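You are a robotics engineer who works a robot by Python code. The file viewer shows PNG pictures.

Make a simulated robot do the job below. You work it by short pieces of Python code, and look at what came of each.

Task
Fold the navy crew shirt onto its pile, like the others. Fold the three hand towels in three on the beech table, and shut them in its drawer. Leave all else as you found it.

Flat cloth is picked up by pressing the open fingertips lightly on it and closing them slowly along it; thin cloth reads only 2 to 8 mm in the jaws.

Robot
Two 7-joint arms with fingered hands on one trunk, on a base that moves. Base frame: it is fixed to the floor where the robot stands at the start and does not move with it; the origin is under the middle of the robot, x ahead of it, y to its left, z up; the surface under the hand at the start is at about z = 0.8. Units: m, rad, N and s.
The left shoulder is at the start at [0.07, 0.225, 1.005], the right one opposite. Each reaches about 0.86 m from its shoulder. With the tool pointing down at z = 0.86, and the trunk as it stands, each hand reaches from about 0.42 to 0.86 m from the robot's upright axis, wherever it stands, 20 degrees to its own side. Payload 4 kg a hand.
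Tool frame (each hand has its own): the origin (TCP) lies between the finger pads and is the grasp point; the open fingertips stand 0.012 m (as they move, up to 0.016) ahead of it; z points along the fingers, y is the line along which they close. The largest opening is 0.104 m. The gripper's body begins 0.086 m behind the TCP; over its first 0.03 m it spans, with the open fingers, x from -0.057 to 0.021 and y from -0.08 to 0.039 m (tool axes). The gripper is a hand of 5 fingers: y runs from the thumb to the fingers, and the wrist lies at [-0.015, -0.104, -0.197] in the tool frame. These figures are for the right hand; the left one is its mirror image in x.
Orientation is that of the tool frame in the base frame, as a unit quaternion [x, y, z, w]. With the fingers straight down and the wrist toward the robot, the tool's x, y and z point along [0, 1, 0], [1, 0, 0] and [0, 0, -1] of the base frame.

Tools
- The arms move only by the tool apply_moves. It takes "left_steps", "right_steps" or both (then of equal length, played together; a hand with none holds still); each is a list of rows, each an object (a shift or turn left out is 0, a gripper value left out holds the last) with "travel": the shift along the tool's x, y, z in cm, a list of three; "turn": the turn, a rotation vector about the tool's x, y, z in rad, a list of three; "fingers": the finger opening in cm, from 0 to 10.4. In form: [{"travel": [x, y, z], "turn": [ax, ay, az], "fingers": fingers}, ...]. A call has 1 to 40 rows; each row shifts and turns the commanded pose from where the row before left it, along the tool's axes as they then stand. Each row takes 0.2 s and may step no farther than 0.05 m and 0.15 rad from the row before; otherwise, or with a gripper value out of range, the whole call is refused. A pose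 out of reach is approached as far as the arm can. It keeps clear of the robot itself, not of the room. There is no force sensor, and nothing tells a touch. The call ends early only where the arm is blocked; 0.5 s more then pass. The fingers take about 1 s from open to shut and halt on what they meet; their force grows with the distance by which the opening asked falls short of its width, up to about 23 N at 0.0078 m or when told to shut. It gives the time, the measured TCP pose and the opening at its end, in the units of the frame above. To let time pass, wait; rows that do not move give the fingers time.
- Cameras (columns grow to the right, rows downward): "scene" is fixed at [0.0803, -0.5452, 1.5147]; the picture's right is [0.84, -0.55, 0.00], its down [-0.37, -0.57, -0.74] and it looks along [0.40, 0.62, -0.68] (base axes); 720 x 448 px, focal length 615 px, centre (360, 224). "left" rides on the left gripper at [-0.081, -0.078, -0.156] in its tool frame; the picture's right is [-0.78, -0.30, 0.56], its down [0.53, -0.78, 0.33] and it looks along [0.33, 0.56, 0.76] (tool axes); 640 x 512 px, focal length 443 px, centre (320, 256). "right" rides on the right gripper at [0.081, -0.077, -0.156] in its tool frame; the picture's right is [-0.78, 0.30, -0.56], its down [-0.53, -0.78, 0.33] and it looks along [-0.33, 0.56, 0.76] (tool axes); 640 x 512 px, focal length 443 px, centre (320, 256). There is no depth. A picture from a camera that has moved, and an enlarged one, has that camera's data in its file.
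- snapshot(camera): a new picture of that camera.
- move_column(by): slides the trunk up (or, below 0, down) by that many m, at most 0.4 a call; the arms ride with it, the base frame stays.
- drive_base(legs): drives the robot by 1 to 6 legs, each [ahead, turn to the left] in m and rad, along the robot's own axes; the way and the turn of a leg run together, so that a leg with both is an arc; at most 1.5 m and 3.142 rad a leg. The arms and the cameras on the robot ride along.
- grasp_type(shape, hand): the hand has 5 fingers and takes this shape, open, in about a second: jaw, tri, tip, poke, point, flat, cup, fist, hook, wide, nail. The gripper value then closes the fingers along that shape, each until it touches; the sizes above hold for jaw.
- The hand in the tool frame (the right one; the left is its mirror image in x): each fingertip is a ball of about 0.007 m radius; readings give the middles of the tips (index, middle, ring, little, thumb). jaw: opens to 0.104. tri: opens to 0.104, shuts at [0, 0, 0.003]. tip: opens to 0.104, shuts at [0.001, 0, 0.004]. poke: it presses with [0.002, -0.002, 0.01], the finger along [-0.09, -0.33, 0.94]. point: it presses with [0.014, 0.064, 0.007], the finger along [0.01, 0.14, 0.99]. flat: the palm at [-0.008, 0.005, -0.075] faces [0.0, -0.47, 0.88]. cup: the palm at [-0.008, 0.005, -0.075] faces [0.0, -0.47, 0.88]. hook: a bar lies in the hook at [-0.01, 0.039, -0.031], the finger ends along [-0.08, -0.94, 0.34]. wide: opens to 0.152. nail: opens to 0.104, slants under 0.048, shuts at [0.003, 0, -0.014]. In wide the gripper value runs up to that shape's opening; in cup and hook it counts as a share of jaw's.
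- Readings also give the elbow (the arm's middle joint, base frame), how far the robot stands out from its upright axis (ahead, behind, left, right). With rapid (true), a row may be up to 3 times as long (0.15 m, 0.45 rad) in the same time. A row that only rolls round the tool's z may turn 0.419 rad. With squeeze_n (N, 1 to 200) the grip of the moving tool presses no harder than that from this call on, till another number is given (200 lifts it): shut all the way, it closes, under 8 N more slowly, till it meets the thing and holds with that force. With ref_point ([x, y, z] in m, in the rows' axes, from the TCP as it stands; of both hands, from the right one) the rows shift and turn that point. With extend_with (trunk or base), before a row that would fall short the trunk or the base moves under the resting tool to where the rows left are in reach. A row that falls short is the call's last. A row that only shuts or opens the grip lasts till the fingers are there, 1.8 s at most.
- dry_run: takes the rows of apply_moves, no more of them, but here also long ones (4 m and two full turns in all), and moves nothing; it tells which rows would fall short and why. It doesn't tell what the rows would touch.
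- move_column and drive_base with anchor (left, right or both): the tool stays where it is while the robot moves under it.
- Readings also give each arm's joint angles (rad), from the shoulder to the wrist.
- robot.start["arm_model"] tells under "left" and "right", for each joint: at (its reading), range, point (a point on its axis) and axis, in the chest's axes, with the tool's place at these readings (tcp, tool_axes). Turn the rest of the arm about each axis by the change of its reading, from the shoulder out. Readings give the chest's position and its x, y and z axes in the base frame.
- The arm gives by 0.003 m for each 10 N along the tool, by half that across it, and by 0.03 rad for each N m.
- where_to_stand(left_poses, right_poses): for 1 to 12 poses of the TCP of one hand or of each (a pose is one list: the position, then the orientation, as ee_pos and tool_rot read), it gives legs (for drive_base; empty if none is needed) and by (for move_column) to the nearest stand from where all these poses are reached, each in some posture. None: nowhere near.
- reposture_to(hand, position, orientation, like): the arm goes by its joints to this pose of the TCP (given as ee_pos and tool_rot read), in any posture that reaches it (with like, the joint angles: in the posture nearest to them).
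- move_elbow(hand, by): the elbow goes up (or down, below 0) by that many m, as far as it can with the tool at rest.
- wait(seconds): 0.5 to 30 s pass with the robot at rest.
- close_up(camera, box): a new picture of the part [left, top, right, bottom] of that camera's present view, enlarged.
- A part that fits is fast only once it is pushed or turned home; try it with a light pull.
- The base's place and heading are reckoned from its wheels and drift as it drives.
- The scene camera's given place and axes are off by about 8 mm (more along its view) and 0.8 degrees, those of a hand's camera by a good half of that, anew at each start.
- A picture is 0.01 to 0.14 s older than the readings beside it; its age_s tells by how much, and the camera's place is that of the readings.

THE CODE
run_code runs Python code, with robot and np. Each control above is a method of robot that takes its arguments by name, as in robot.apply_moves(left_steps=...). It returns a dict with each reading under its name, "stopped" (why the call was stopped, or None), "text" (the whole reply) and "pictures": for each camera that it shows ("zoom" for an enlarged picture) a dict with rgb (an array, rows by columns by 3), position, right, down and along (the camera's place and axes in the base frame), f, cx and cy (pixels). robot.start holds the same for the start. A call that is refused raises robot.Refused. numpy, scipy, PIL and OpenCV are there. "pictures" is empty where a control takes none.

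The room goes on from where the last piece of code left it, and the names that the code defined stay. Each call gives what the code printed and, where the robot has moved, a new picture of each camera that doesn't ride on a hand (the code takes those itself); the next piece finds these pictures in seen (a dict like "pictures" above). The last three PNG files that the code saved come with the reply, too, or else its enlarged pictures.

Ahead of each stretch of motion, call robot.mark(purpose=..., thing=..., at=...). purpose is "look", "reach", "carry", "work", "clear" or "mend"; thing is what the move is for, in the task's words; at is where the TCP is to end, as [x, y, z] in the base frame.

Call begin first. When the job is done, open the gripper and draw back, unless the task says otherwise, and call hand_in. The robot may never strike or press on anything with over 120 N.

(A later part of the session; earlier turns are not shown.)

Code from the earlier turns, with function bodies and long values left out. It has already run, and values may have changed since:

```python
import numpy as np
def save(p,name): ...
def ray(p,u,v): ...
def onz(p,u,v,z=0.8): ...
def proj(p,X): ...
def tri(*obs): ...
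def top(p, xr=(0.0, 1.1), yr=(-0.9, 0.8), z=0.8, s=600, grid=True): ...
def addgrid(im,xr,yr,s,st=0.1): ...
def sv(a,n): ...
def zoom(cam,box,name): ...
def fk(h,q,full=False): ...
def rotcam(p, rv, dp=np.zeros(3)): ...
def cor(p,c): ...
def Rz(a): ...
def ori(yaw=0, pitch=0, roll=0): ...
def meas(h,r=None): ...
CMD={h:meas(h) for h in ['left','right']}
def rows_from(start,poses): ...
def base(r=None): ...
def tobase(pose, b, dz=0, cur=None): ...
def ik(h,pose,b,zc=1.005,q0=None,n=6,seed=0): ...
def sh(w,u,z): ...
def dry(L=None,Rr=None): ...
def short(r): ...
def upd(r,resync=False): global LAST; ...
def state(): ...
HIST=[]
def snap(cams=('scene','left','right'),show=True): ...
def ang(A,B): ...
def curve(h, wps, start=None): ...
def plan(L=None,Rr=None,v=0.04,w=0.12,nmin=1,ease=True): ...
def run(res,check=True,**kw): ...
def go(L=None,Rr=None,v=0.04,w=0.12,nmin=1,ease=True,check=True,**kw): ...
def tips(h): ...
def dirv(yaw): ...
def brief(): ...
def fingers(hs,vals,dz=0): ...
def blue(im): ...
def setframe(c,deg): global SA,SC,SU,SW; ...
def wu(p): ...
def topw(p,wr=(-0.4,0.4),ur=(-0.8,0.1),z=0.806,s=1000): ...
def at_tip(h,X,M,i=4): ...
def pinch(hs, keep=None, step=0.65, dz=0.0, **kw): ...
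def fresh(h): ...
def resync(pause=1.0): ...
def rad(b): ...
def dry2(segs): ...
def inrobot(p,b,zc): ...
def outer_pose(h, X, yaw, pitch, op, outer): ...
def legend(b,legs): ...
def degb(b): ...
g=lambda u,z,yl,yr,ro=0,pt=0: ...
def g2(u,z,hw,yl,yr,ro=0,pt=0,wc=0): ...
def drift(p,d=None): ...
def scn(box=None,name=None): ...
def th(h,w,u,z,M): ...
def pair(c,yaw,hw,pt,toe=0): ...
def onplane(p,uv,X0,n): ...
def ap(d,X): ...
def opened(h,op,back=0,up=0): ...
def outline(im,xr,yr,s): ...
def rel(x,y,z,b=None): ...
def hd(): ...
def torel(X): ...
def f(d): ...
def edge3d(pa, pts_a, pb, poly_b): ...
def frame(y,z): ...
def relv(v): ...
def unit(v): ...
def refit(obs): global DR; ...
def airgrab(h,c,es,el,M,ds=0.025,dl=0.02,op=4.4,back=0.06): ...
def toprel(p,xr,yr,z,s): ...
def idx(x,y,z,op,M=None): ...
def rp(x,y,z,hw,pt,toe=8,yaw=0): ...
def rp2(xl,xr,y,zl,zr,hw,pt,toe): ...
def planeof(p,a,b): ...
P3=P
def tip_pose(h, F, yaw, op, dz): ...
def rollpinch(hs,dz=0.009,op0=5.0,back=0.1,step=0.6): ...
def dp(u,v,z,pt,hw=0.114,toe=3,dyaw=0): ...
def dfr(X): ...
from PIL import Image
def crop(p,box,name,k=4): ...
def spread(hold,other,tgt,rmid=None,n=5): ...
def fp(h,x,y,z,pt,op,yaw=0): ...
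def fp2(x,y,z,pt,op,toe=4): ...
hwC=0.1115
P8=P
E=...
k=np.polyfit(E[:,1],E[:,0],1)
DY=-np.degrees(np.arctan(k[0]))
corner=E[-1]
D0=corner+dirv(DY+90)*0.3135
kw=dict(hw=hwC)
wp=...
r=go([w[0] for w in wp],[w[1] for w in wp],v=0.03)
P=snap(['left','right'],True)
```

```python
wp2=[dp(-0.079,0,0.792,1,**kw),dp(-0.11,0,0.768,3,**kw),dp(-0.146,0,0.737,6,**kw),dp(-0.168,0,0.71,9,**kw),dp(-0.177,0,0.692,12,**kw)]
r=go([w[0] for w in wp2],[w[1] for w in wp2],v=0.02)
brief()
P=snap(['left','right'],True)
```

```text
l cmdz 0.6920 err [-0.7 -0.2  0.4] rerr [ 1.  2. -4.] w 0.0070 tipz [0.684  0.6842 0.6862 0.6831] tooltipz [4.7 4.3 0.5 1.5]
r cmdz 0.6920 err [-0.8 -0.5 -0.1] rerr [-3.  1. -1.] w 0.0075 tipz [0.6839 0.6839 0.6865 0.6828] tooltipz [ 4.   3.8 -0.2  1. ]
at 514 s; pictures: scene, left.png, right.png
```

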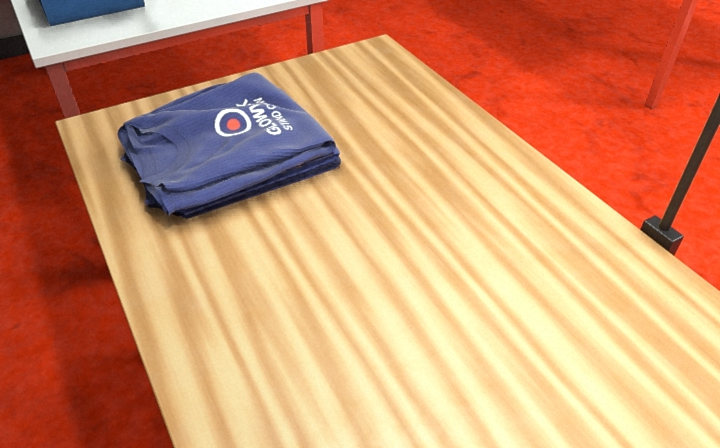

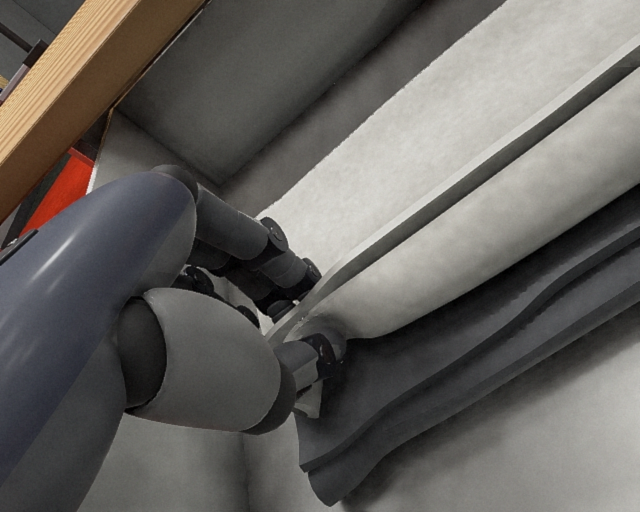

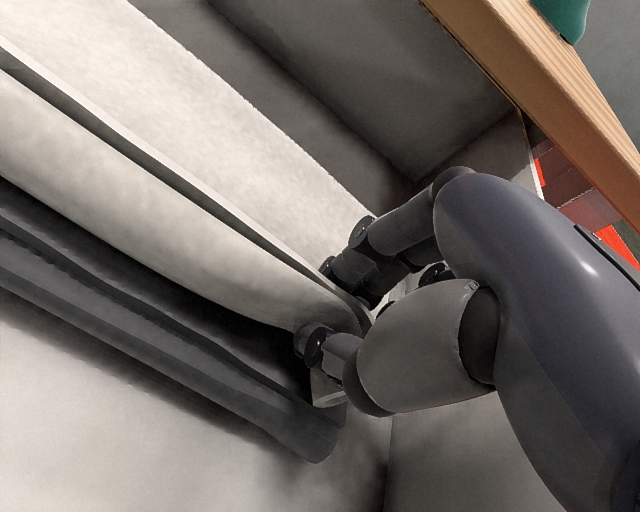

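```python
robot.mark(purpose='clear',thing='folded white hand towel',at=list(D0+dirv(DY)*-0.195+[0,0,0.82]))
a=dp(-0.191,0,0.694,7,**kw);b_=dp(-0.206,0,0.696,4,**kw);c=dp(-0.21,0,0.73,3,**kw);d=dp(-0.195,0,0.82,0,**kw)
r=go([(*a[0],3.5),(*b_[0],6.5)],[(*a[1],3.5),(*b_[1],6.5)],v=0.008,ease=False)
if r: r=go([(*c[0],6.5),(*d[0],5.0)],[(*c[1],6.5),(*d[1],5.0)],v=0.025)
brief()
P=snap(['left','right'],True)
```

```text
l cmdz 0.8200 err [-0.1 -0.1  0.3] rerr [ 3. -0.  2.] w 0.0498 tipz [0.8094 0.8097 0.8134 0.8104] tooltipz [3.9 3.6 0.  2.9]
r cmdz 0.8200 err [ 0.1 -0.5 -0.1] rerr [-1. -4. -3.] w 0.0496 tipz [0.809  0.8087 0.8129 0.8092] tooltipz [4.  4.4 0.2 3.6]
at 518 s; pictures: scene, left.png, right.png
```

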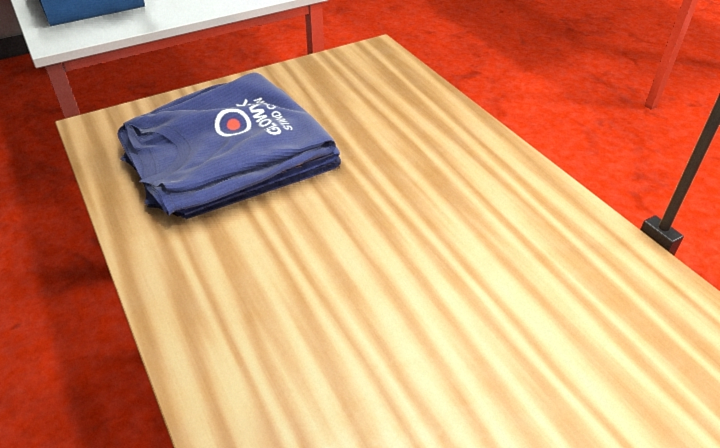

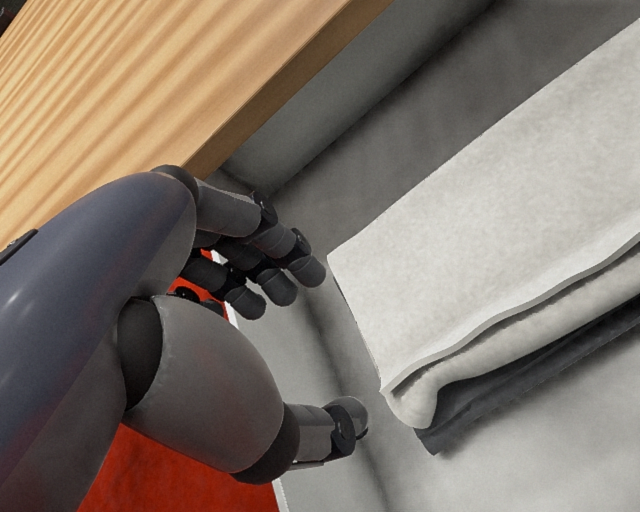

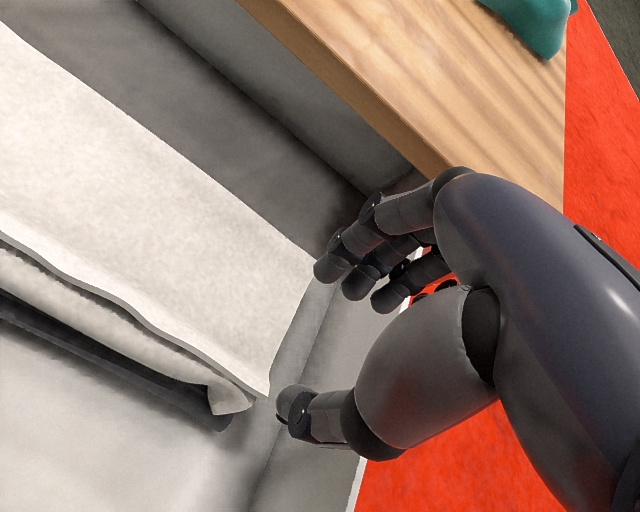

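```python
P9=P
zoom('left',[350,300,550,460],'zl.png');zoom('right',[90,290,290,450],'zr.png')
for h,pts in (('left',[(327,257,0.682),(392,392,0.695),(425,428,0.675),(438,392,0.675),(638,288,0.675),(638,236,0.695),(638,22,0.682),(433,455,0.66)]),('right',[(313,257,0.682),(268,396,0.695),(214,415,0.675),(207,384,0.675),(2,290,0.675),(2,233,0.695),(2,22,0.682),(219,432,0.66)])):
    for u,v,z in pts: print(h,(u,v),dfr(onz(P[h],u,v,z)))
```

```text
left (327, 257) [-0.0611  0.1469  0.682 ]
left (392, 392) [-0.1921  0.1399  0.695 ]
left (425, 428) [-0.2174  0.137   0.675 ]
left (438, 392) [-0.2016  0.1176  0.675 ]
left (638, 288) [-0.2068 -0.0157  0.675 ]
left (638, 236) [-0.1878 -0.0305  0.695 ]
left (638, 22) [-0.0611 -0.1271  0.682 ]
left (433, 455) [-0.2317  0.1455  0.66  ]
right (313, 257) [-0.0601 -0.1476  0.682 ]
right (268, 396) [-0.1865 -0.1545  0.695 ]
right (214, 415) [-0.2093 -0.1324  0.675 ]
right (207, 384) [-0.1942 -0.1182  0.675 ]
right (2, 290) [-0.2056  0.0148  0.675 ]
right (2, 233) [-0.1842  0.0312  0.695 ]
right (2, 22) [-0.0579  0.1267  0.682 ]
right (219, 432) [-0.2142 -0.146   0.66  ]
at 518 s; pictures: zl.png, zr.png
```

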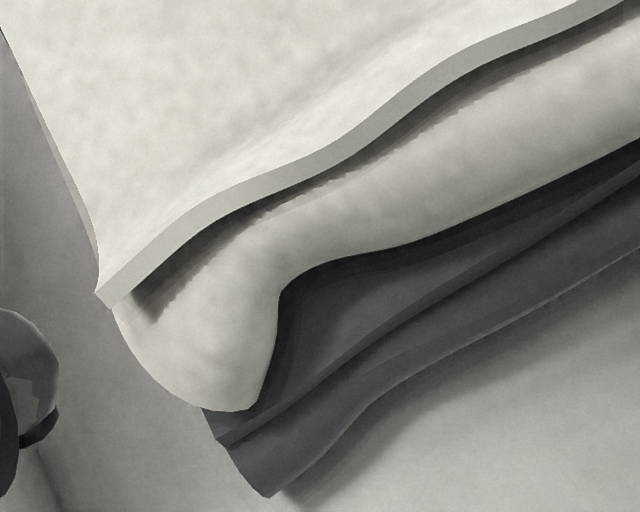

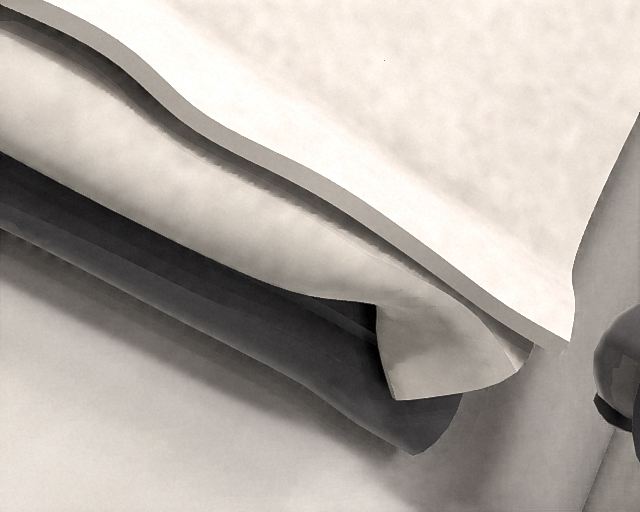

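```python
def dpt(u,v,z): return D0+dirv(DY)*u+dirv(DY+90)*v+[0,0,z]
pR,MR=outer_pose('right',dpt(-0.221,0.0,0.692),DY,-1.0,4.8,'thumb')
Lw=[(dpt(-0.17,0.20,0.90),ori(DY-8,0),5.0)]
Rw=[(pR+[0,0,0.07]-dirv(DY+90)*0.03,MR,4.8),(pR+[0,0,0.03],MR,4.8),(pR,MR,4.8)]
print(dfr(pR),dfr(pR+MR@[0,0.031,0.004]))
robot.mark(purpose='mend',thing='tucked fold of the white hand towel',at=list(pR))
r=go(Lw,Rw,v=0.025)
brief()
P=snap(['left','right'],True)
```

```text
[-0.19    0.      0.6943] [-0.159   0.      0.6897]
l cmdz 0.9000 err [0.6 0.3 0.1] rerr [ 3. -3.  5.] w 0.0498 tipz [0.8893 0.8896 0.8933 0.8901] tooltipz [3.9 3.6 0.  2.9]
r cmdz 0.6943 err [-0.  -0.6 -0.8] rerr [4. 1. 2.] w 0.0484 tipz [0.6816 0.6815 0.6847 0.6835] tooltipz [4.3 4.4 1.1 3.6]
at 520 s; pictures: scene, left.png, right.png
```

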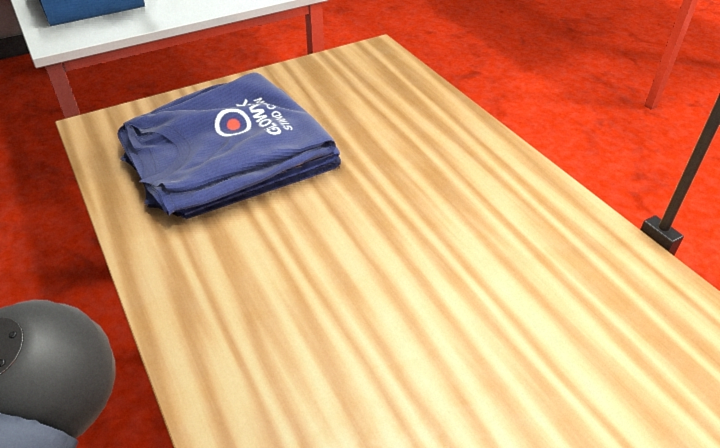

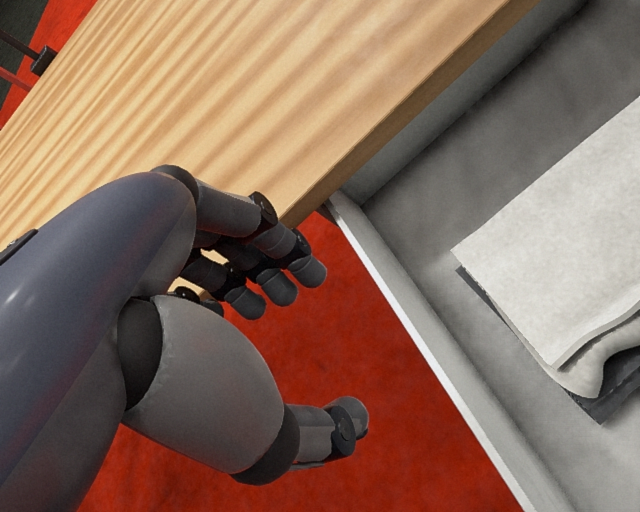

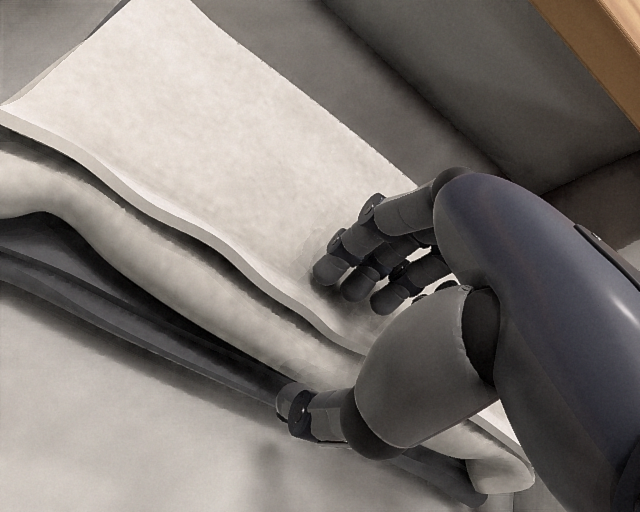

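```python
for X,e in edge3d(P['right'],[(2,108),(75,147),(160,210),(250,258),(340,332)],P9['left'],[(390,390),(430,359),(465,340),(505,312),(560,287),(638,234),(700,195)]): print('flap',dfr(X),round(e,1))
for X,e in edge3d(P['right'],[(45,212),(100,252),(170,310),(260,362)],P9['left'],[(438,392),(470,378),(520,354),(580,322),(638,289),(700,250)]): print('roll',dfr(X),round(e,1))
for X,e in edge3d(P['right'],[(2,247),(90,300),(190,355),(270,397)],P9['left'],[(421,438),(450,420),(500,389),(560,350),(638,305),(700,268)]): print('greyflap',dfr(X),round(e,1))
zoom('right',[0,100,320,356],'zr.png')
```

```text
flap [-0.2052  0.1208  0.7433] 0.3
flap [-0.2033  0.1046  0.743 ] 0.1
flap [-0.1992  0.0805  0.7315] 0.4
flap [-0.1996  0.052   0.7369] 0.1
flap [-0.1988  0.0088  0.7259] 0.0
roll [-0.2142  0.1037  0.7246] 0.1
roll [-0.2151  0.0872  0.7216] 0.2
roll [-0.2109  0.0592  0.6956] 0.3
roll [-0.213   0.022   0.6995] 0.1
greyflap [-0.2348  0.1005  0.7496] 0.1
greyflap [-0.2278  0.0822  0.7204] 0.3
greyflap [-0.2155  0.0408  0.6741] 0.0
greyflap [-0.2116 -0.0044  0.6596] 0.1
at 520 s; pictures: zr.png
```

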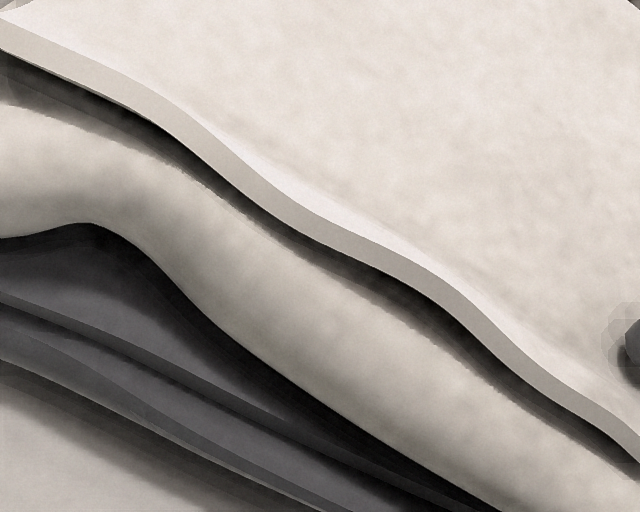

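```python
r=pinch(['right'],keep={'right':0.2},step=0.8,dz=-0.001)
brief()
p,M=CMD['right']
r=go(None,[(p+[0,0,0.02]+dirv(DY)*0.003,ori(DY,4)),(p+[0,0,0.042]+dirv(DY)*0.01,ori(DY,10))],v=0.015)
brief()
P=snap(['left','right'],True)
```

```text
l cmdz 0.9000 err [ 0.5  0.2 -0.1] rerr [ 3. -3.  5.] w 0.0498 tipz [0.8891 0.8894 0.8931 0.8899] tooltipz [3.9 3.6 0.  2.9]
r cmdz 0.6933 err [ 0.3 -0.7 -0.7] rerr [ 3. -1.  2.] w 0.0093 tipz [0.6812 0.681  0.6843 0.6859] tooltipz [ 4.2  4.4  1.1 -0.2]
l cmdz 0.9000 err [ 0.4  0.1 -0.1] rerr [ 3. -3.  5.] w 0.0498 tipz [0.8891 0.8894 0.8931 0.8899] tooltipz [3.9 3.6 0.  2.9]
r cmdz 0.7353 err [-0.1 -0.8 -1.1] rerr [-7.  0. -1.] w 0.0073 tipz [0.7257 0.7258 0.7287 0.7266] tooltipz [ 3.8  3.8 -0.2 -0.2]
at 524 s; pictures: scene, left.png, right.png
```

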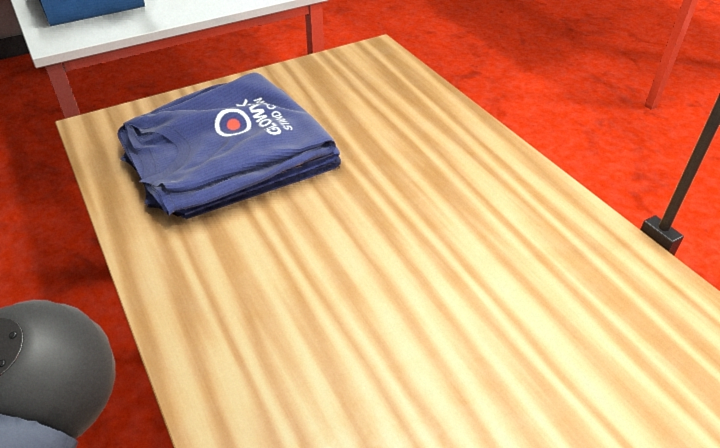

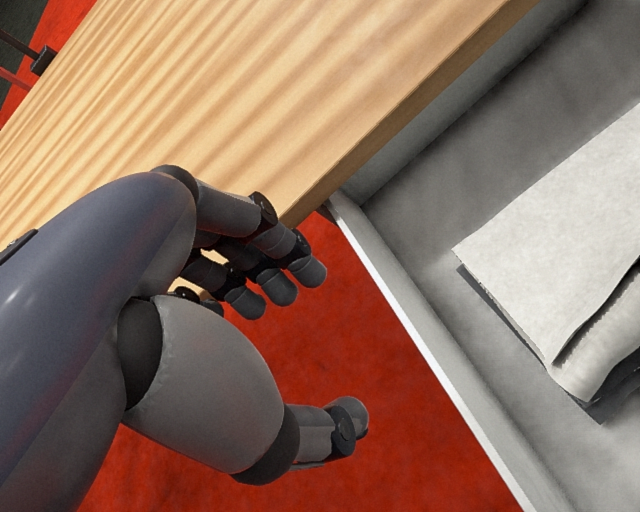

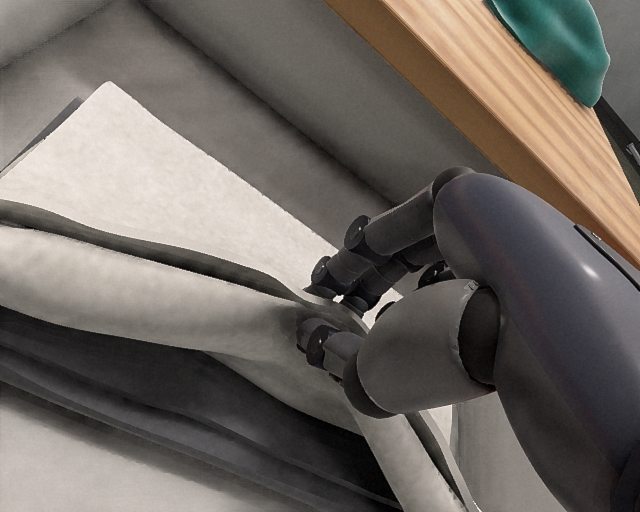

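```python
p,M=CMD['right']
robot.mark(purpose='clear',thing='folded white hand towel',at=list(dpt(-0.19,-0.08,0.86)))
r=go(None,[(p+[0,0,-0.004]-dirv(DY)*0.014,ori(DY,11),2.0),(p+[0,0,-0.004]-dirv(DY)*0.032,ori(DY,8),5.5)],v=0.008,ease=False)
p,M=CMD['right']
if r: r=go(None,[(p+[0,0,0.035],ori(DY,5),5.5),(dpt(-0.19,-0.05,0.84),ori(DY,0),5.0)],v=0.03)
brief()
P=snap(['left','right'],True)
```

```text
l cmdz 0.9000 err [ 0.5  0.1 -0.2] rerr [ 3. -3.  5.] w 0.0498 tipz [0.889  0.8893 0.893  0.8898] tooltipz [3.9 3.6 0.  2.9]
r cmdz 0.8400 err [-0.5 -0.1 -1. ] rerr [ 0.  3. -0.] w 0.0496 tipz [0.8276 0.8275 0.8312 0.8287] tooltipz [4.3 4.4 0.7 3.4]
at 527 s; pictures: scene, left.png, right.png
```

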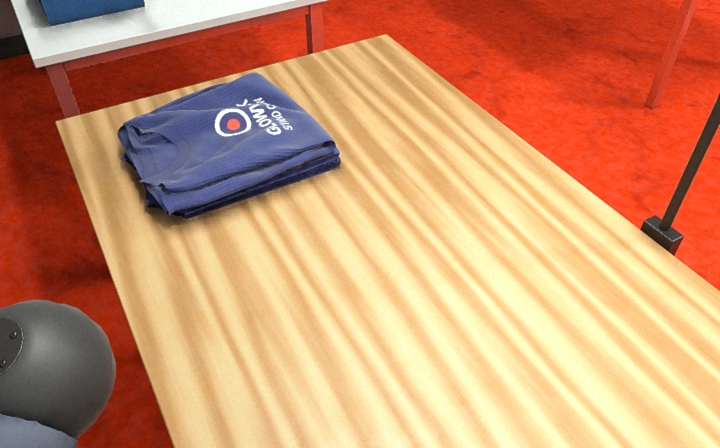

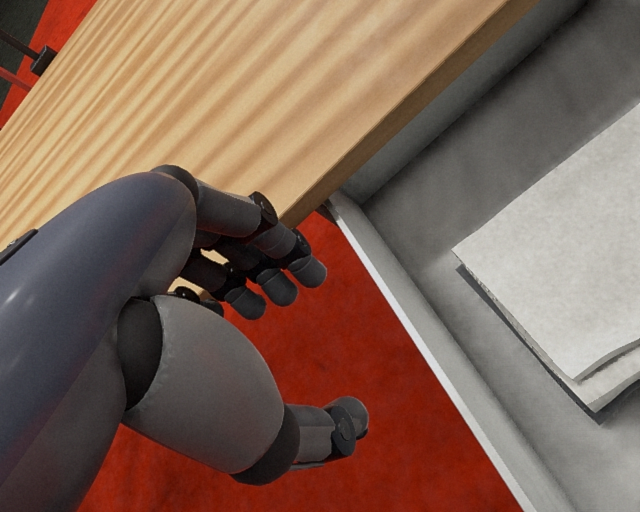

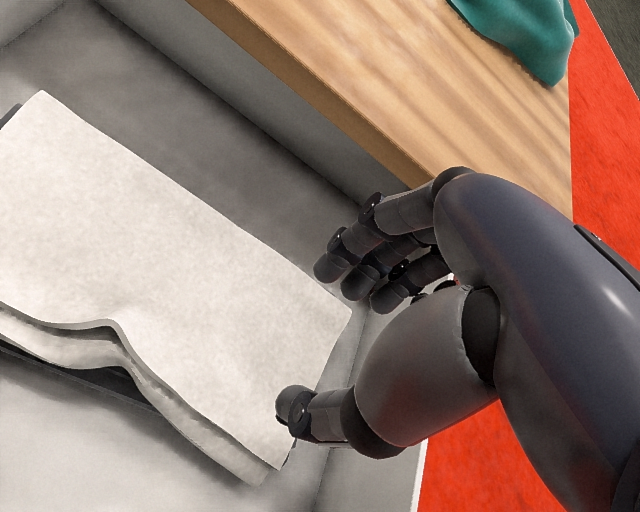

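```python
P10=P
zoom('right',[0,270,300,510],'zr.png')
for u,v,z in [(112,320,0.705),(125,368,0.69),(45,368,0.678),(160,412,0.678),(253,486,0.678),(279,468,0.69),(352,309,0.682),(41,90,0.682)]: print((u,v),dfr(onz(P['right'],u,v,z)))
for u,v,z in [(595,413,0.678),(575,380,0.69),(451,249,0.682),(600,423,0.66)]: print((u,v),dfr(onz(P['left'],u,v,z)))
```

```text
(112, 320) [-0.1849  0.0184  0.705 ]
(125, 368) [-0.2034 -0.0045  0.69  ]
(45, 368) [-0.2205  0.0346  0.678 ]
(160, 412) [-0.2161 -0.0397  0.678 ]
(253, 486) [-0.2344 -0.1222  0.678 ]
(279, 468) [-0.2188 -0.1309  0.69  ]
(352, 309) [-0.0693 -0.1555  0.682 ]
(41, 90) [-0.0578  0.143   0.682 ]
(595, 413) [-0.2262  0.1397  0.678 ]
(575, 380) [-0.2042  0.1353  0.69  ]
(451, 249) [-0.0591  0.1431  0.682 ]
(600, 423) [-0.2315  0.1421  0.66  ]
at 527 s; pictures: zr.png
```

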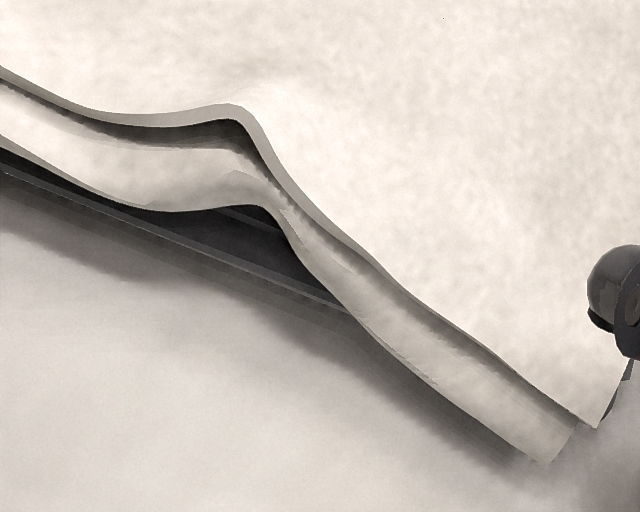

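```python
pR,MR=outer_pose('right',dpt(-0.243,-0.087,0.6845),DY-6,4.0,5.0,'thumb')
print(dfr(pR),dfr(pR+MR@[0,0.032,0.004]))
robot.mark(purpose='mend',thing='hump in the white hand towel',at=list(pR))
r=go(None,[(pR+[0,0,0.04],MR,5.0),(pR,MR,5.0)],v=0.03)
brief()
P=snap(['right'],False);save(P['right'],'a.png')
r=pinch(['right'],keep={'right':0.1},step=0.8)
brief()
zoom('right',[180,200,440,440],'zr.png')
```

```text
[-0.2114 -0.0903  0.6895] [-0.1794 -0.0937  0.6878]
l cmdz 0.9000 err [0.5 0.1 0. ] rerr [ 3. -3.  5.] w 0.0498 tipz [0.8892 0.8895 0.8932 0.89  ] tooltipz [3.9 3.6 0.  2.9]
r cmdz 0.6895 err [-0.5 -1.  -0.3] rerr [-2. -2.  2.] w 0.0496 tipz [0.6802 0.6812 0.684  0.6764] tooltipz [4.3 3.4 0.7 3.4]
l cmdz 0.9000 err [ 0.5  0.2 -0.1] rerr [ 3. -3.  5.] w 0.0498 tipz [0.8891 0.8894 0.8931 0.8899] tooltipz [3.9 3.6 0.  2.9]
r cmdz 0.6895 err [ 0.2 -0.7  0.1] rerr [-3. -2.  4.] w 0.0095 tipz [0.6809 0.681  0.6829 0.6854] tooltipz [ 2.5  2.4  0.4 -2.8]
at 532 s; pictures: scene, a.png, zr.png
```

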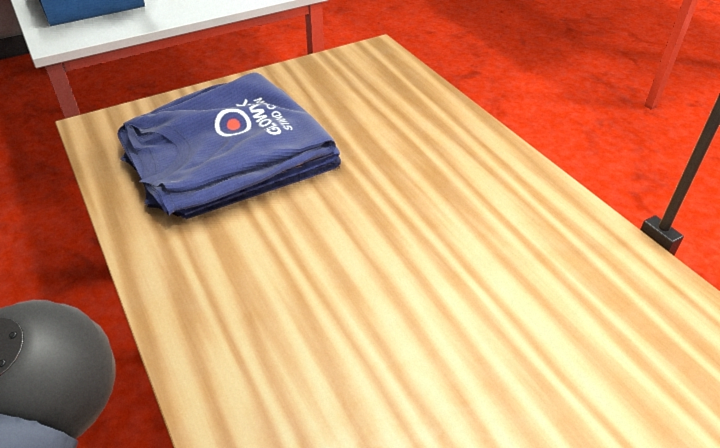

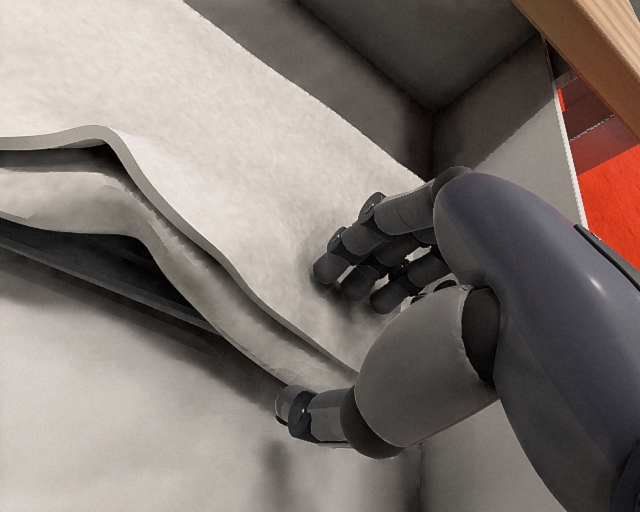

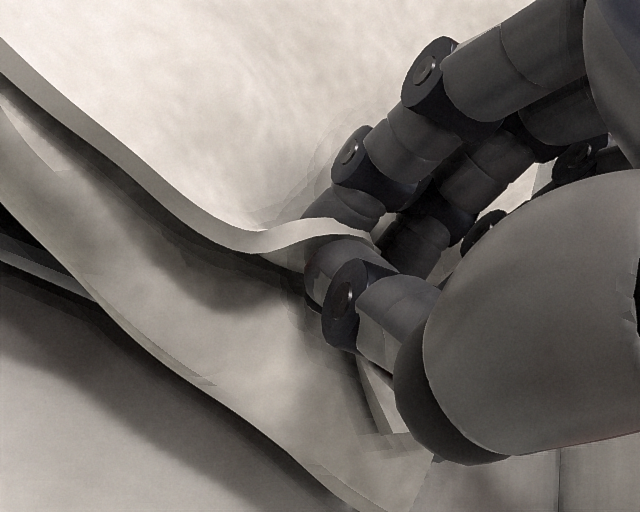

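```python
p,M=CMD['right'];pp0=p.copy()
out=-dirv(DY+90)
r=go(None,[(p+[0,0,0.012]+out*0.006,ori(DY-4,6)),(p+[0,0,0.02]+out*0.018+dirv(DY)*0.004,ori(DY,8))],v=0.01)
brief()
P=snap(['right'],True)
```

```text
l cmdz 0.9000 err [ 0.6  0.1 -0.2] rerr [ 3. -3.  5.] w 0.0498 tipz [0.889  0.8893 0.893  0.8898] tooltipz [3.9 3.6 0.  2.9]
r cmdz 0.7095 err [-0.2 -1.4 -0.5] rerr [-2.  2.  1.] w 0.0067 tipz [0.6991 0.7008 0.7032 0.703 ] tooltipz [ 4.4  2.5 -0.5 -1. ]
at 534 s; pictures: scene, right.png
```

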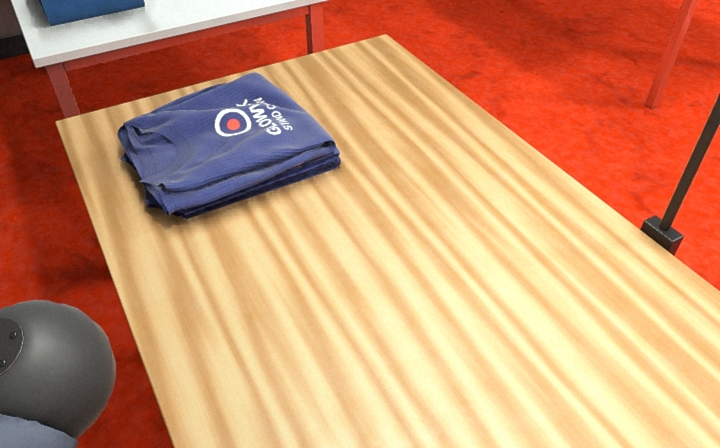

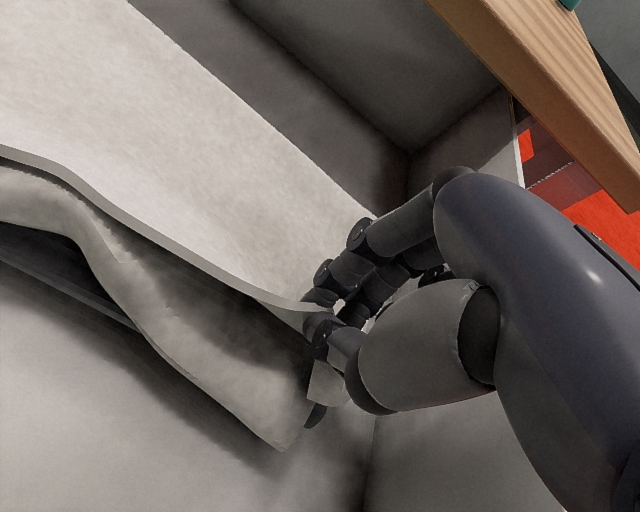

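```python
p1=pp0+[0,0,0.014]+out*0.027+dirv(DY)*0.008
r=go(None,[(p1,ori(DY+4,8))],v=0.008,ease=False)
r=go(None,[(p1-dirv(DY)*0.008+[0,0,0.002],ori(DY+4,6),2.0),(p1-dirv(DY)*0.016+[0,0,0.008],ori(DY+4,2),4.5)],v=0.008,ease=False)
brief();print(dfr(CMD['right'][0]))
P=snap(['right','left'],True)
```

```text
l cmdz 0.9000 err [ 0.5  0.1 -0.1] rerr [ 3. -3.  5.] w 0.0498 tipz [0.8891 0.8894 0.8931 0.8899] tooltipz [3.9 3.6 0.  2.9]
r cmdz 0.7115 err [-0.1 -1.1 -0.1] rerr [-5. -1. -5.] w 0.0424 tipz [0.701  0.7017 0.7056 0.6994] tooltipz [4.4 3.8 0.  3.9]
[-0.2173 -0.1175  0.7115]
at 536 s; pictures: scene, right.png, left.png
```

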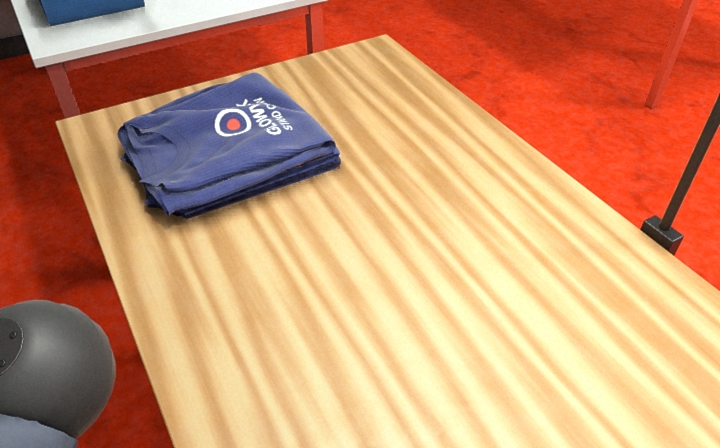

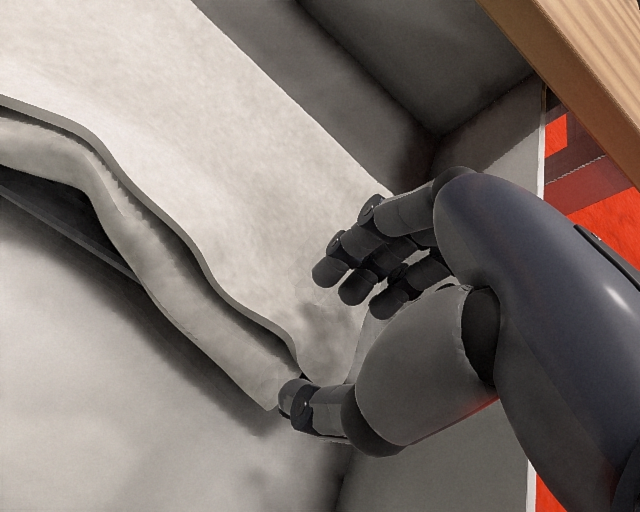

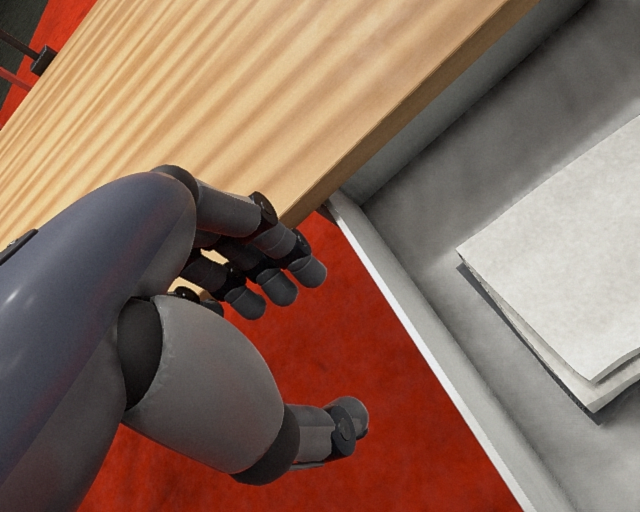

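```python
Pp=HIST[-2]['right']
X,res=tri((P['right'],268,410),(Pp,283,451));print(dfr(X),res)
X2,res=tri((P['right'],268,410),(P10['right'],253,486));print(dfr(X2),res)
for uv in [(268,410),(220,365),(165,313),(135,275),(301,372),(285,335),(220,292)]: print(uv,dfr(onz(P['right'],*uv,0.668)),dfr(onz(P['right'],*uv,0.685)))
zoom('right',[100,230,340,450],'zr.png')
```

```text
[-0.2416 -0.1264  0.6748] [array([-0.1,  0. ]), array([-0., -0.])]
[-0.2304 -0.1408  0.6409] [array([-1.1, -0.2]), array([0.7, 0.1])]
(268, 410) [-0.2393 -0.1294  0.668 ] [-0.245  -0.1218  0.685 ]
(220, 365) [-0.2331 -0.0983  0.668 ] [-0.2393 -0.0934  0.685 ]
(165, 313) [-0.2262 -0.0644  0.668 ] [-0.233  -0.0625  0.685 ]
(135, 275) [-0.2188 -0.0444  0.668 ] [-0.2263 -0.0442  0.685 ]
(301, 372) [-0.214  -0.1382  0.668 ] [-0.2219 -0.1299  0.685 ]
(285, 335) [-0.2017 -0.1218  0.668 ] [-0.2106 -0.1149  0.685 ]
(220, 292) [-0.2022 -0.081   0.668 ] [-0.2111 -0.0777  0.685 ]
at 536 s; pictures: zr.png
```

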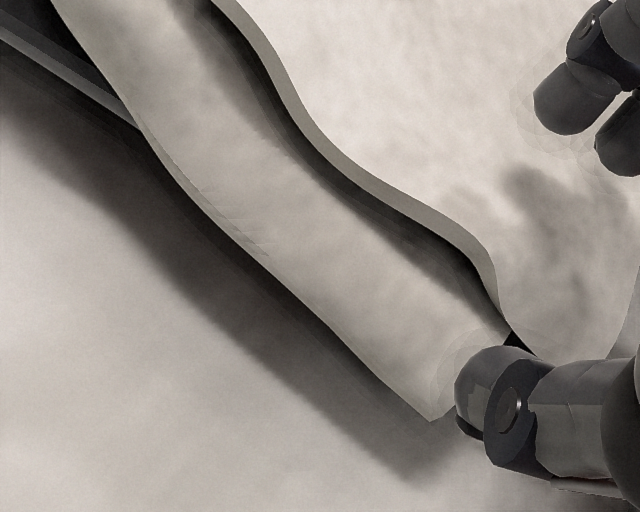

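```python
def fd(u,v,z,yaw,pt,op): return (*outer_pose('right',dpt(u,v,z),DY+yaw,pt,op,'fingers'),op)
w1=[fd(-0.215,-0.103,0.712,-4,-8,3.0),fd(-0.231,-0.094,0.695,-10,-14,2.4),fd(-0.231,-0.094,0.667,-10,-14,2.4)]
r=go(None,w1,v=0.015);brief()
w2=[fd(-0.227,-0.119,0.667,-2,-14,2.4)]
if r: r=go(None,w2,v=0.008);brief()
w3=[fd(-0.229,-0.119,0.70,-2,-12,2.4),fd(-0.19,-0.11,0.84,0,0,5.0)]
robot.mark(purpose='clear',thing='folded white hand towel',at=list(w3[-1][0]))
if r: r=go(None,w3,v=0.03)
P=snap(['right','left'],True)
```

```text
l cmdz 0.9000 err [0.3 0.4 0.1] rerr [ 3. -3.  5.] w 0.0498 tipz [0.8893 0.8896 0.8933 0.8901] tooltipz [3.9 3.6 0.  2.9]
r cmdz 0.6757 err [ 0.6 -1.1  1.7] rerr [-2. -0. -3.] w 0.0232 tipz [0.6621 0.6616 0.6662 0.6728] tooltipz [ 3.8  4.5 -0.3  2.6]
l cmdz 0.9000 err [0.4 0.4 0. ] rerr [ 3. -3.  5.] w 0.0498 tipz [0.8892 0.8895 0.8932 0.89  ] tooltipz [3.9 3.6 0.  2.9]
r cmdz 0.6757 err [ 0.7 -0.3  1.2] rerr [-4. -6. -7.] w 0.0232 tipz [0.6617 0.6622 0.6652 0.6722] tooltipz [3.8 3.7 0.  2.6]
at 542 s; pictures: scene, right.png, left.png
```

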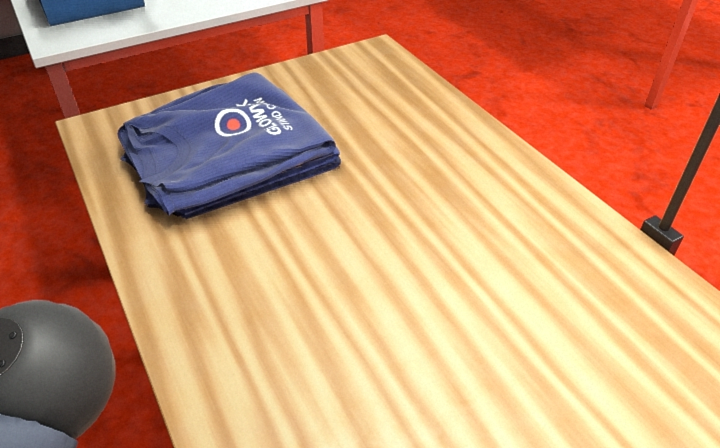

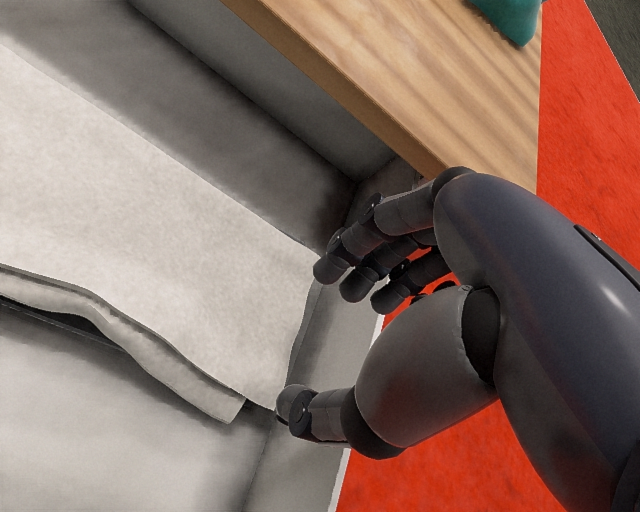

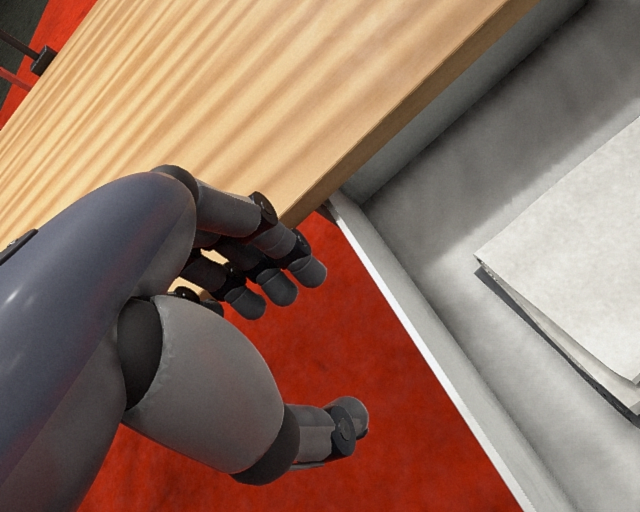

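```python
P11=P
for u,v,z in [(228,424,0.672),(245,397,0.68),(275,412,0.672),(318,253,0.675),(2,298,0.678),(2,265,0.69),(2,45,0.682),(90,320,0.685),(124,352,0.66)]: print((u,v),dfr(onz(P['right'],u,v,z)))
for u,v,z in [(474,255,0.682),(475,274,0.665),(636,383,0.69),(636,413,0.678),(638,428,0.66),(638,116,0.682)]: print((u,v),dfr(onz(P['left'],u,v,z)))
zoom('right',[0,180,360,468],'zr.png')
crop(P8['left'],(190,0,370,180),'a.png',5)
crop(P3['left'],(170,50,330,240),'b.png',5)
```

```text
(228, 424) [-0.2338 -0.1495  0.672 ]
(245, 397) [-0.2131 -0.1508  0.68  ]
(275, 412) [-0.2107 -0.1821  0.672 ]
(318, 253) [-0.0606 -0.1661  0.675 ]
(2, 298) [-0.2262  0.0196  0.678 ]
(2, 265) [-0.2121  0.0293  0.69  ]
(2, 45) [-0.0727  0.1248  0.682 ]
(90, 320) [-0.2159 -0.0294  0.685 ]
(124, 352) [-0.2183 -0.0604  0.66  ]
(474, 255) [-0.0779  0.1312  0.682 ]
(475, 274) [-0.085   0.1416  0.665 ]
(636, 383) [-0.2249  0.107   0.69  ]
(636, 413) [-0.2384  0.1194  0.678 ]
(638, 428) [-0.2454  0.1246  0.66  ]
(638, 116) [-0.0705 -0.0344  0.682 ]
at 542 s; pictures: zr.png, a.png, b.png
```

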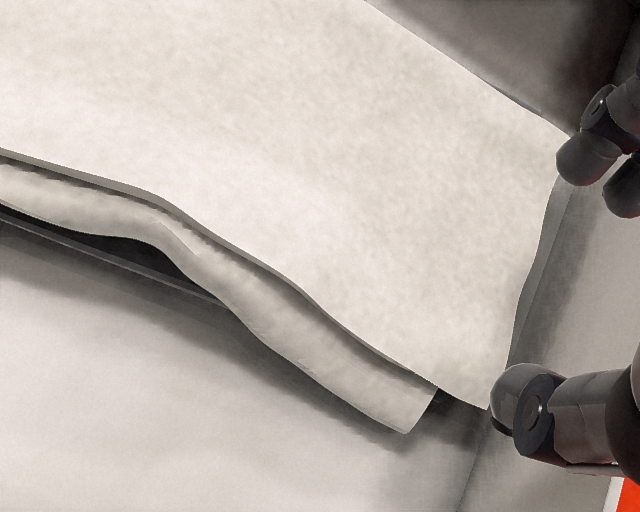

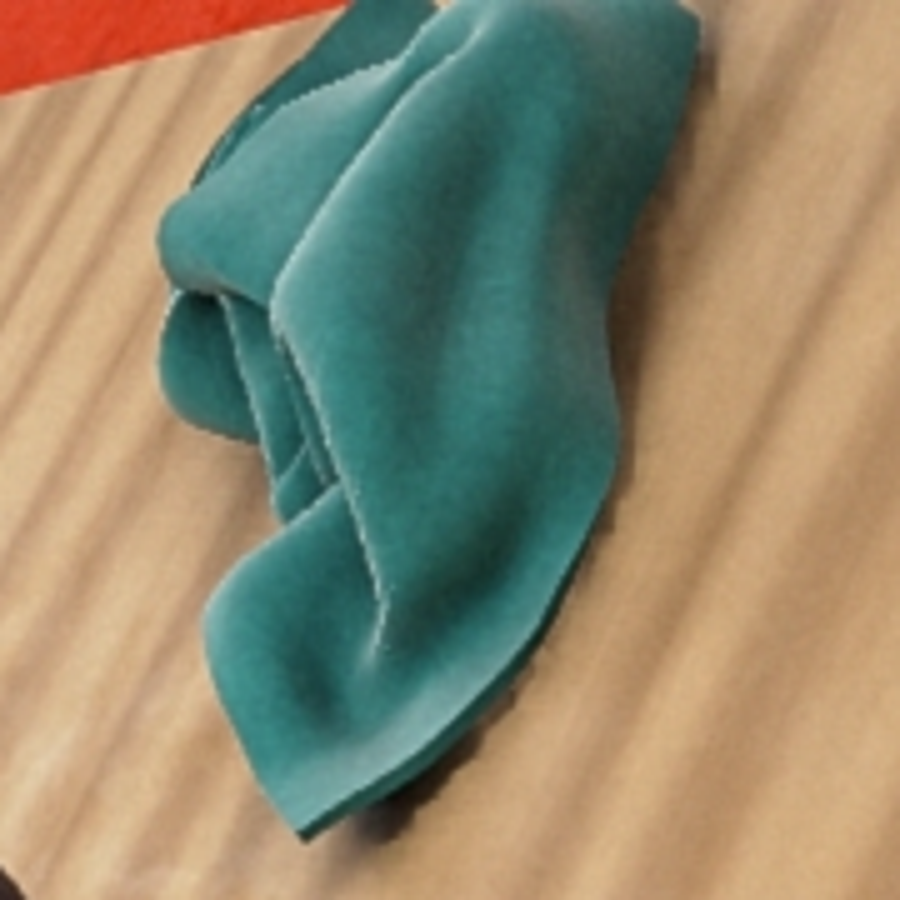

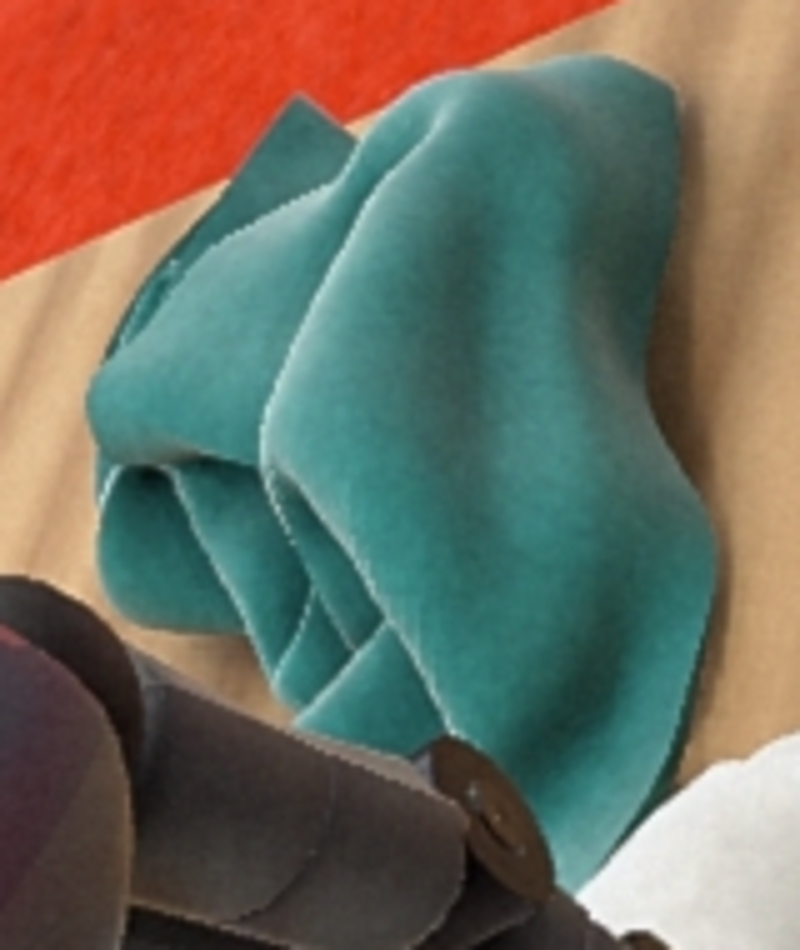

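```python
print([ (i,list(Hh.keys())) for i,Hh in enumerate(HIST) if 'scene' in Hh][:40])
save(robot.start['pictures']['scene'],'a.png')
# green corners
pr=[Hh['right'] for Hh in HIST[-14:] if 'right' in Hh]
print(np.round(onz(P8['left'],251,168,0.81),3),np.round(onz(P8['left'],330,5,0.805),3))
for i in range(len(HIST)-1,75,-1):
    for c,p in HIST[i].items():
        if c=='scene': continue
        X=np.array([0.42,-0.725,0.81]);d=(X-p['position'])@p['along'];uv=proj(p,X)
        if d>0.1 and 0<uv[0]<640 and 0<uv[1]<512: print(i,c,np.round(uv),np.round(p['position'],2))
```

```text
[(0, ['scene', 'left', 'right']), (1, ['scene', 'left', 'right']), (2, ['scene', 'left', 'right']), (3, ['scene', 'left', 'right']), (4, ['scene', 'left', 'right']), (5, ['scene', 'left', 'right']), (6, ['scene', 'left', 'right']), (7, ['scene', 'left', 'right']), (8, ['scene', 'left', 'right']), (9, ['scene', 'left', 'right']), (10, ['scene', 'left', 'right']), (11, ['scene', 'left', 'right']), (12, ['scene', 'left', 'right']), (13, ['scene', 'left', 'right']), (14, ['scene', 'left', 'right']), (15, ['scene', 'left', 'right']), (16, ['scene', 'left', 'right']), (17, ['scene', 'left', 'right']), (18, ['scene', 'left', 'right']), (19, ['scene', 'left', 'right']), (20, ['scene', 'left', 'right']), (21, ['scene', 'left', 'right']), (23, ['scene', 'left', 'right']), (24, ['scene', 'left', 'right']), (25, ['scene', 'left', 'right']), (26, ['scene', 'left', 'right']), (29, ['scene', 'left', 'right']), (34, ['scene', 'left', 'right']), (37, ['scene', 'left', 'right']), (64, ['scene', 'left', 'right'])]
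[ 0.407 -0.715  0.81 ] [ 0.411 -0.967  0.805]
115 left [248. 160.] [-0.04 -0.56  1.12]
113 right [620. 420.] [ 0.24 -0.36  0.96]
112 right [502. 384.] [ 0.2  -0.38  1.07]
111 right [625. 497.] [ 0.33 -0.36  0.99]
105 right [611. 511.] [ 0.46 -0.37  1.  ]
103 right [540. 327.] [ 0.18 -0.36  1.11]
100 left [572. 487.] [-0.   -0.57  1.32]
100 right [373. 405.] [-0.   -0.7   1.15]
99 left [572. 487.] [-0.   -0.57  1.32]
99 right [376. 257.] [-0.05 -0.86  1.11]
98 left [569. 289.] [ 0.05 -0.54  1.2 ]
98 right [118. 323.] [ 0.03 -0.65  1.2 ]
97 left [470.  48.] [ 0.03 -0.55  1.  ]
97 right [324. 188.] [ 0.03 -0.65  1.  ]
96 right [420. 177.] [ 0.05 -0.64  0.94]
95 right [461. 131.] [ 0.06 -0.64  0.96]
94 left [469.  48.] [ 0.03 -0.55  1.  ]
94 right [229. 105.] [ 0.   -0.67  0.99]
93 left [343.   0.] [ 0.06 -0.55  0.95]
91 right [229. 105.] [ 0.   -0.67  0.99]
87 left [259. 164.] [-0.04 -0.56  1.14]
86 right [512. 512.] [ 0.3  -0.35  1.07]
85 right [601. 447.] [ 0.2  -0.34  0.91]
84 right [627. 412.] [ 0.23 -0.34  0.96]
83 right [489. 387.] [ 0.2  -0.38  1.08]
82 left [250. 251.] [ 0.1  -0.58  1.08]
81 left [249. 251.] [ 0.1  -0.58  1.08]
81 right [287. 150.] [-0.43 -0.58  0.74]
80 right [292. 152.] [-0.41 -0.58  0.73]
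79 left [250. 251.] [ 0.1  -0.58  1.08]
79 right [307. 152.] [-0.27 -0.58  0.73]
78 right [341. 156.] [-0.08 -0.59  0.74]
77 right [309. 191.] [-0.14 -0.58  0.79]
76 left [250. 251.] [ 0.1  -0.58  1.08]
at 542 s; pictures: a.png
```

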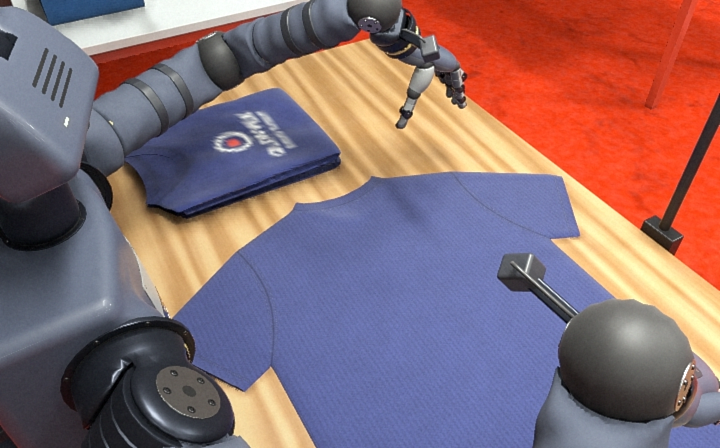

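```python
idx=[2,6,10,14,18,21,24,29,37]
ims=[np.asarray(HIST[i]['scene']['rgb']).astype(np.uint8)[:,:400] for i in idx]
sheet=np.concatenate([np.concatenate(ims[k:k+3],1) for k in (0,3,6)],0)
Image.fromarray(sheet).save('a.png')
A=tri((HIST[115]['left'],251,168),(HIST[98]['right'],99,325),(HIST[98]['left'],576,304));print(A)
crop(HIST[98]['right'],(80,280,310,420),'b.png',4)
```

```text
(array([ 0.3872501 , -0.70633707,  0.82555349]), [array([-1.6,  0.6]), array([-0.1,  2.7]), array([-0.8, -1.1])])
at 542 s; pictures: a.png, b.png
```

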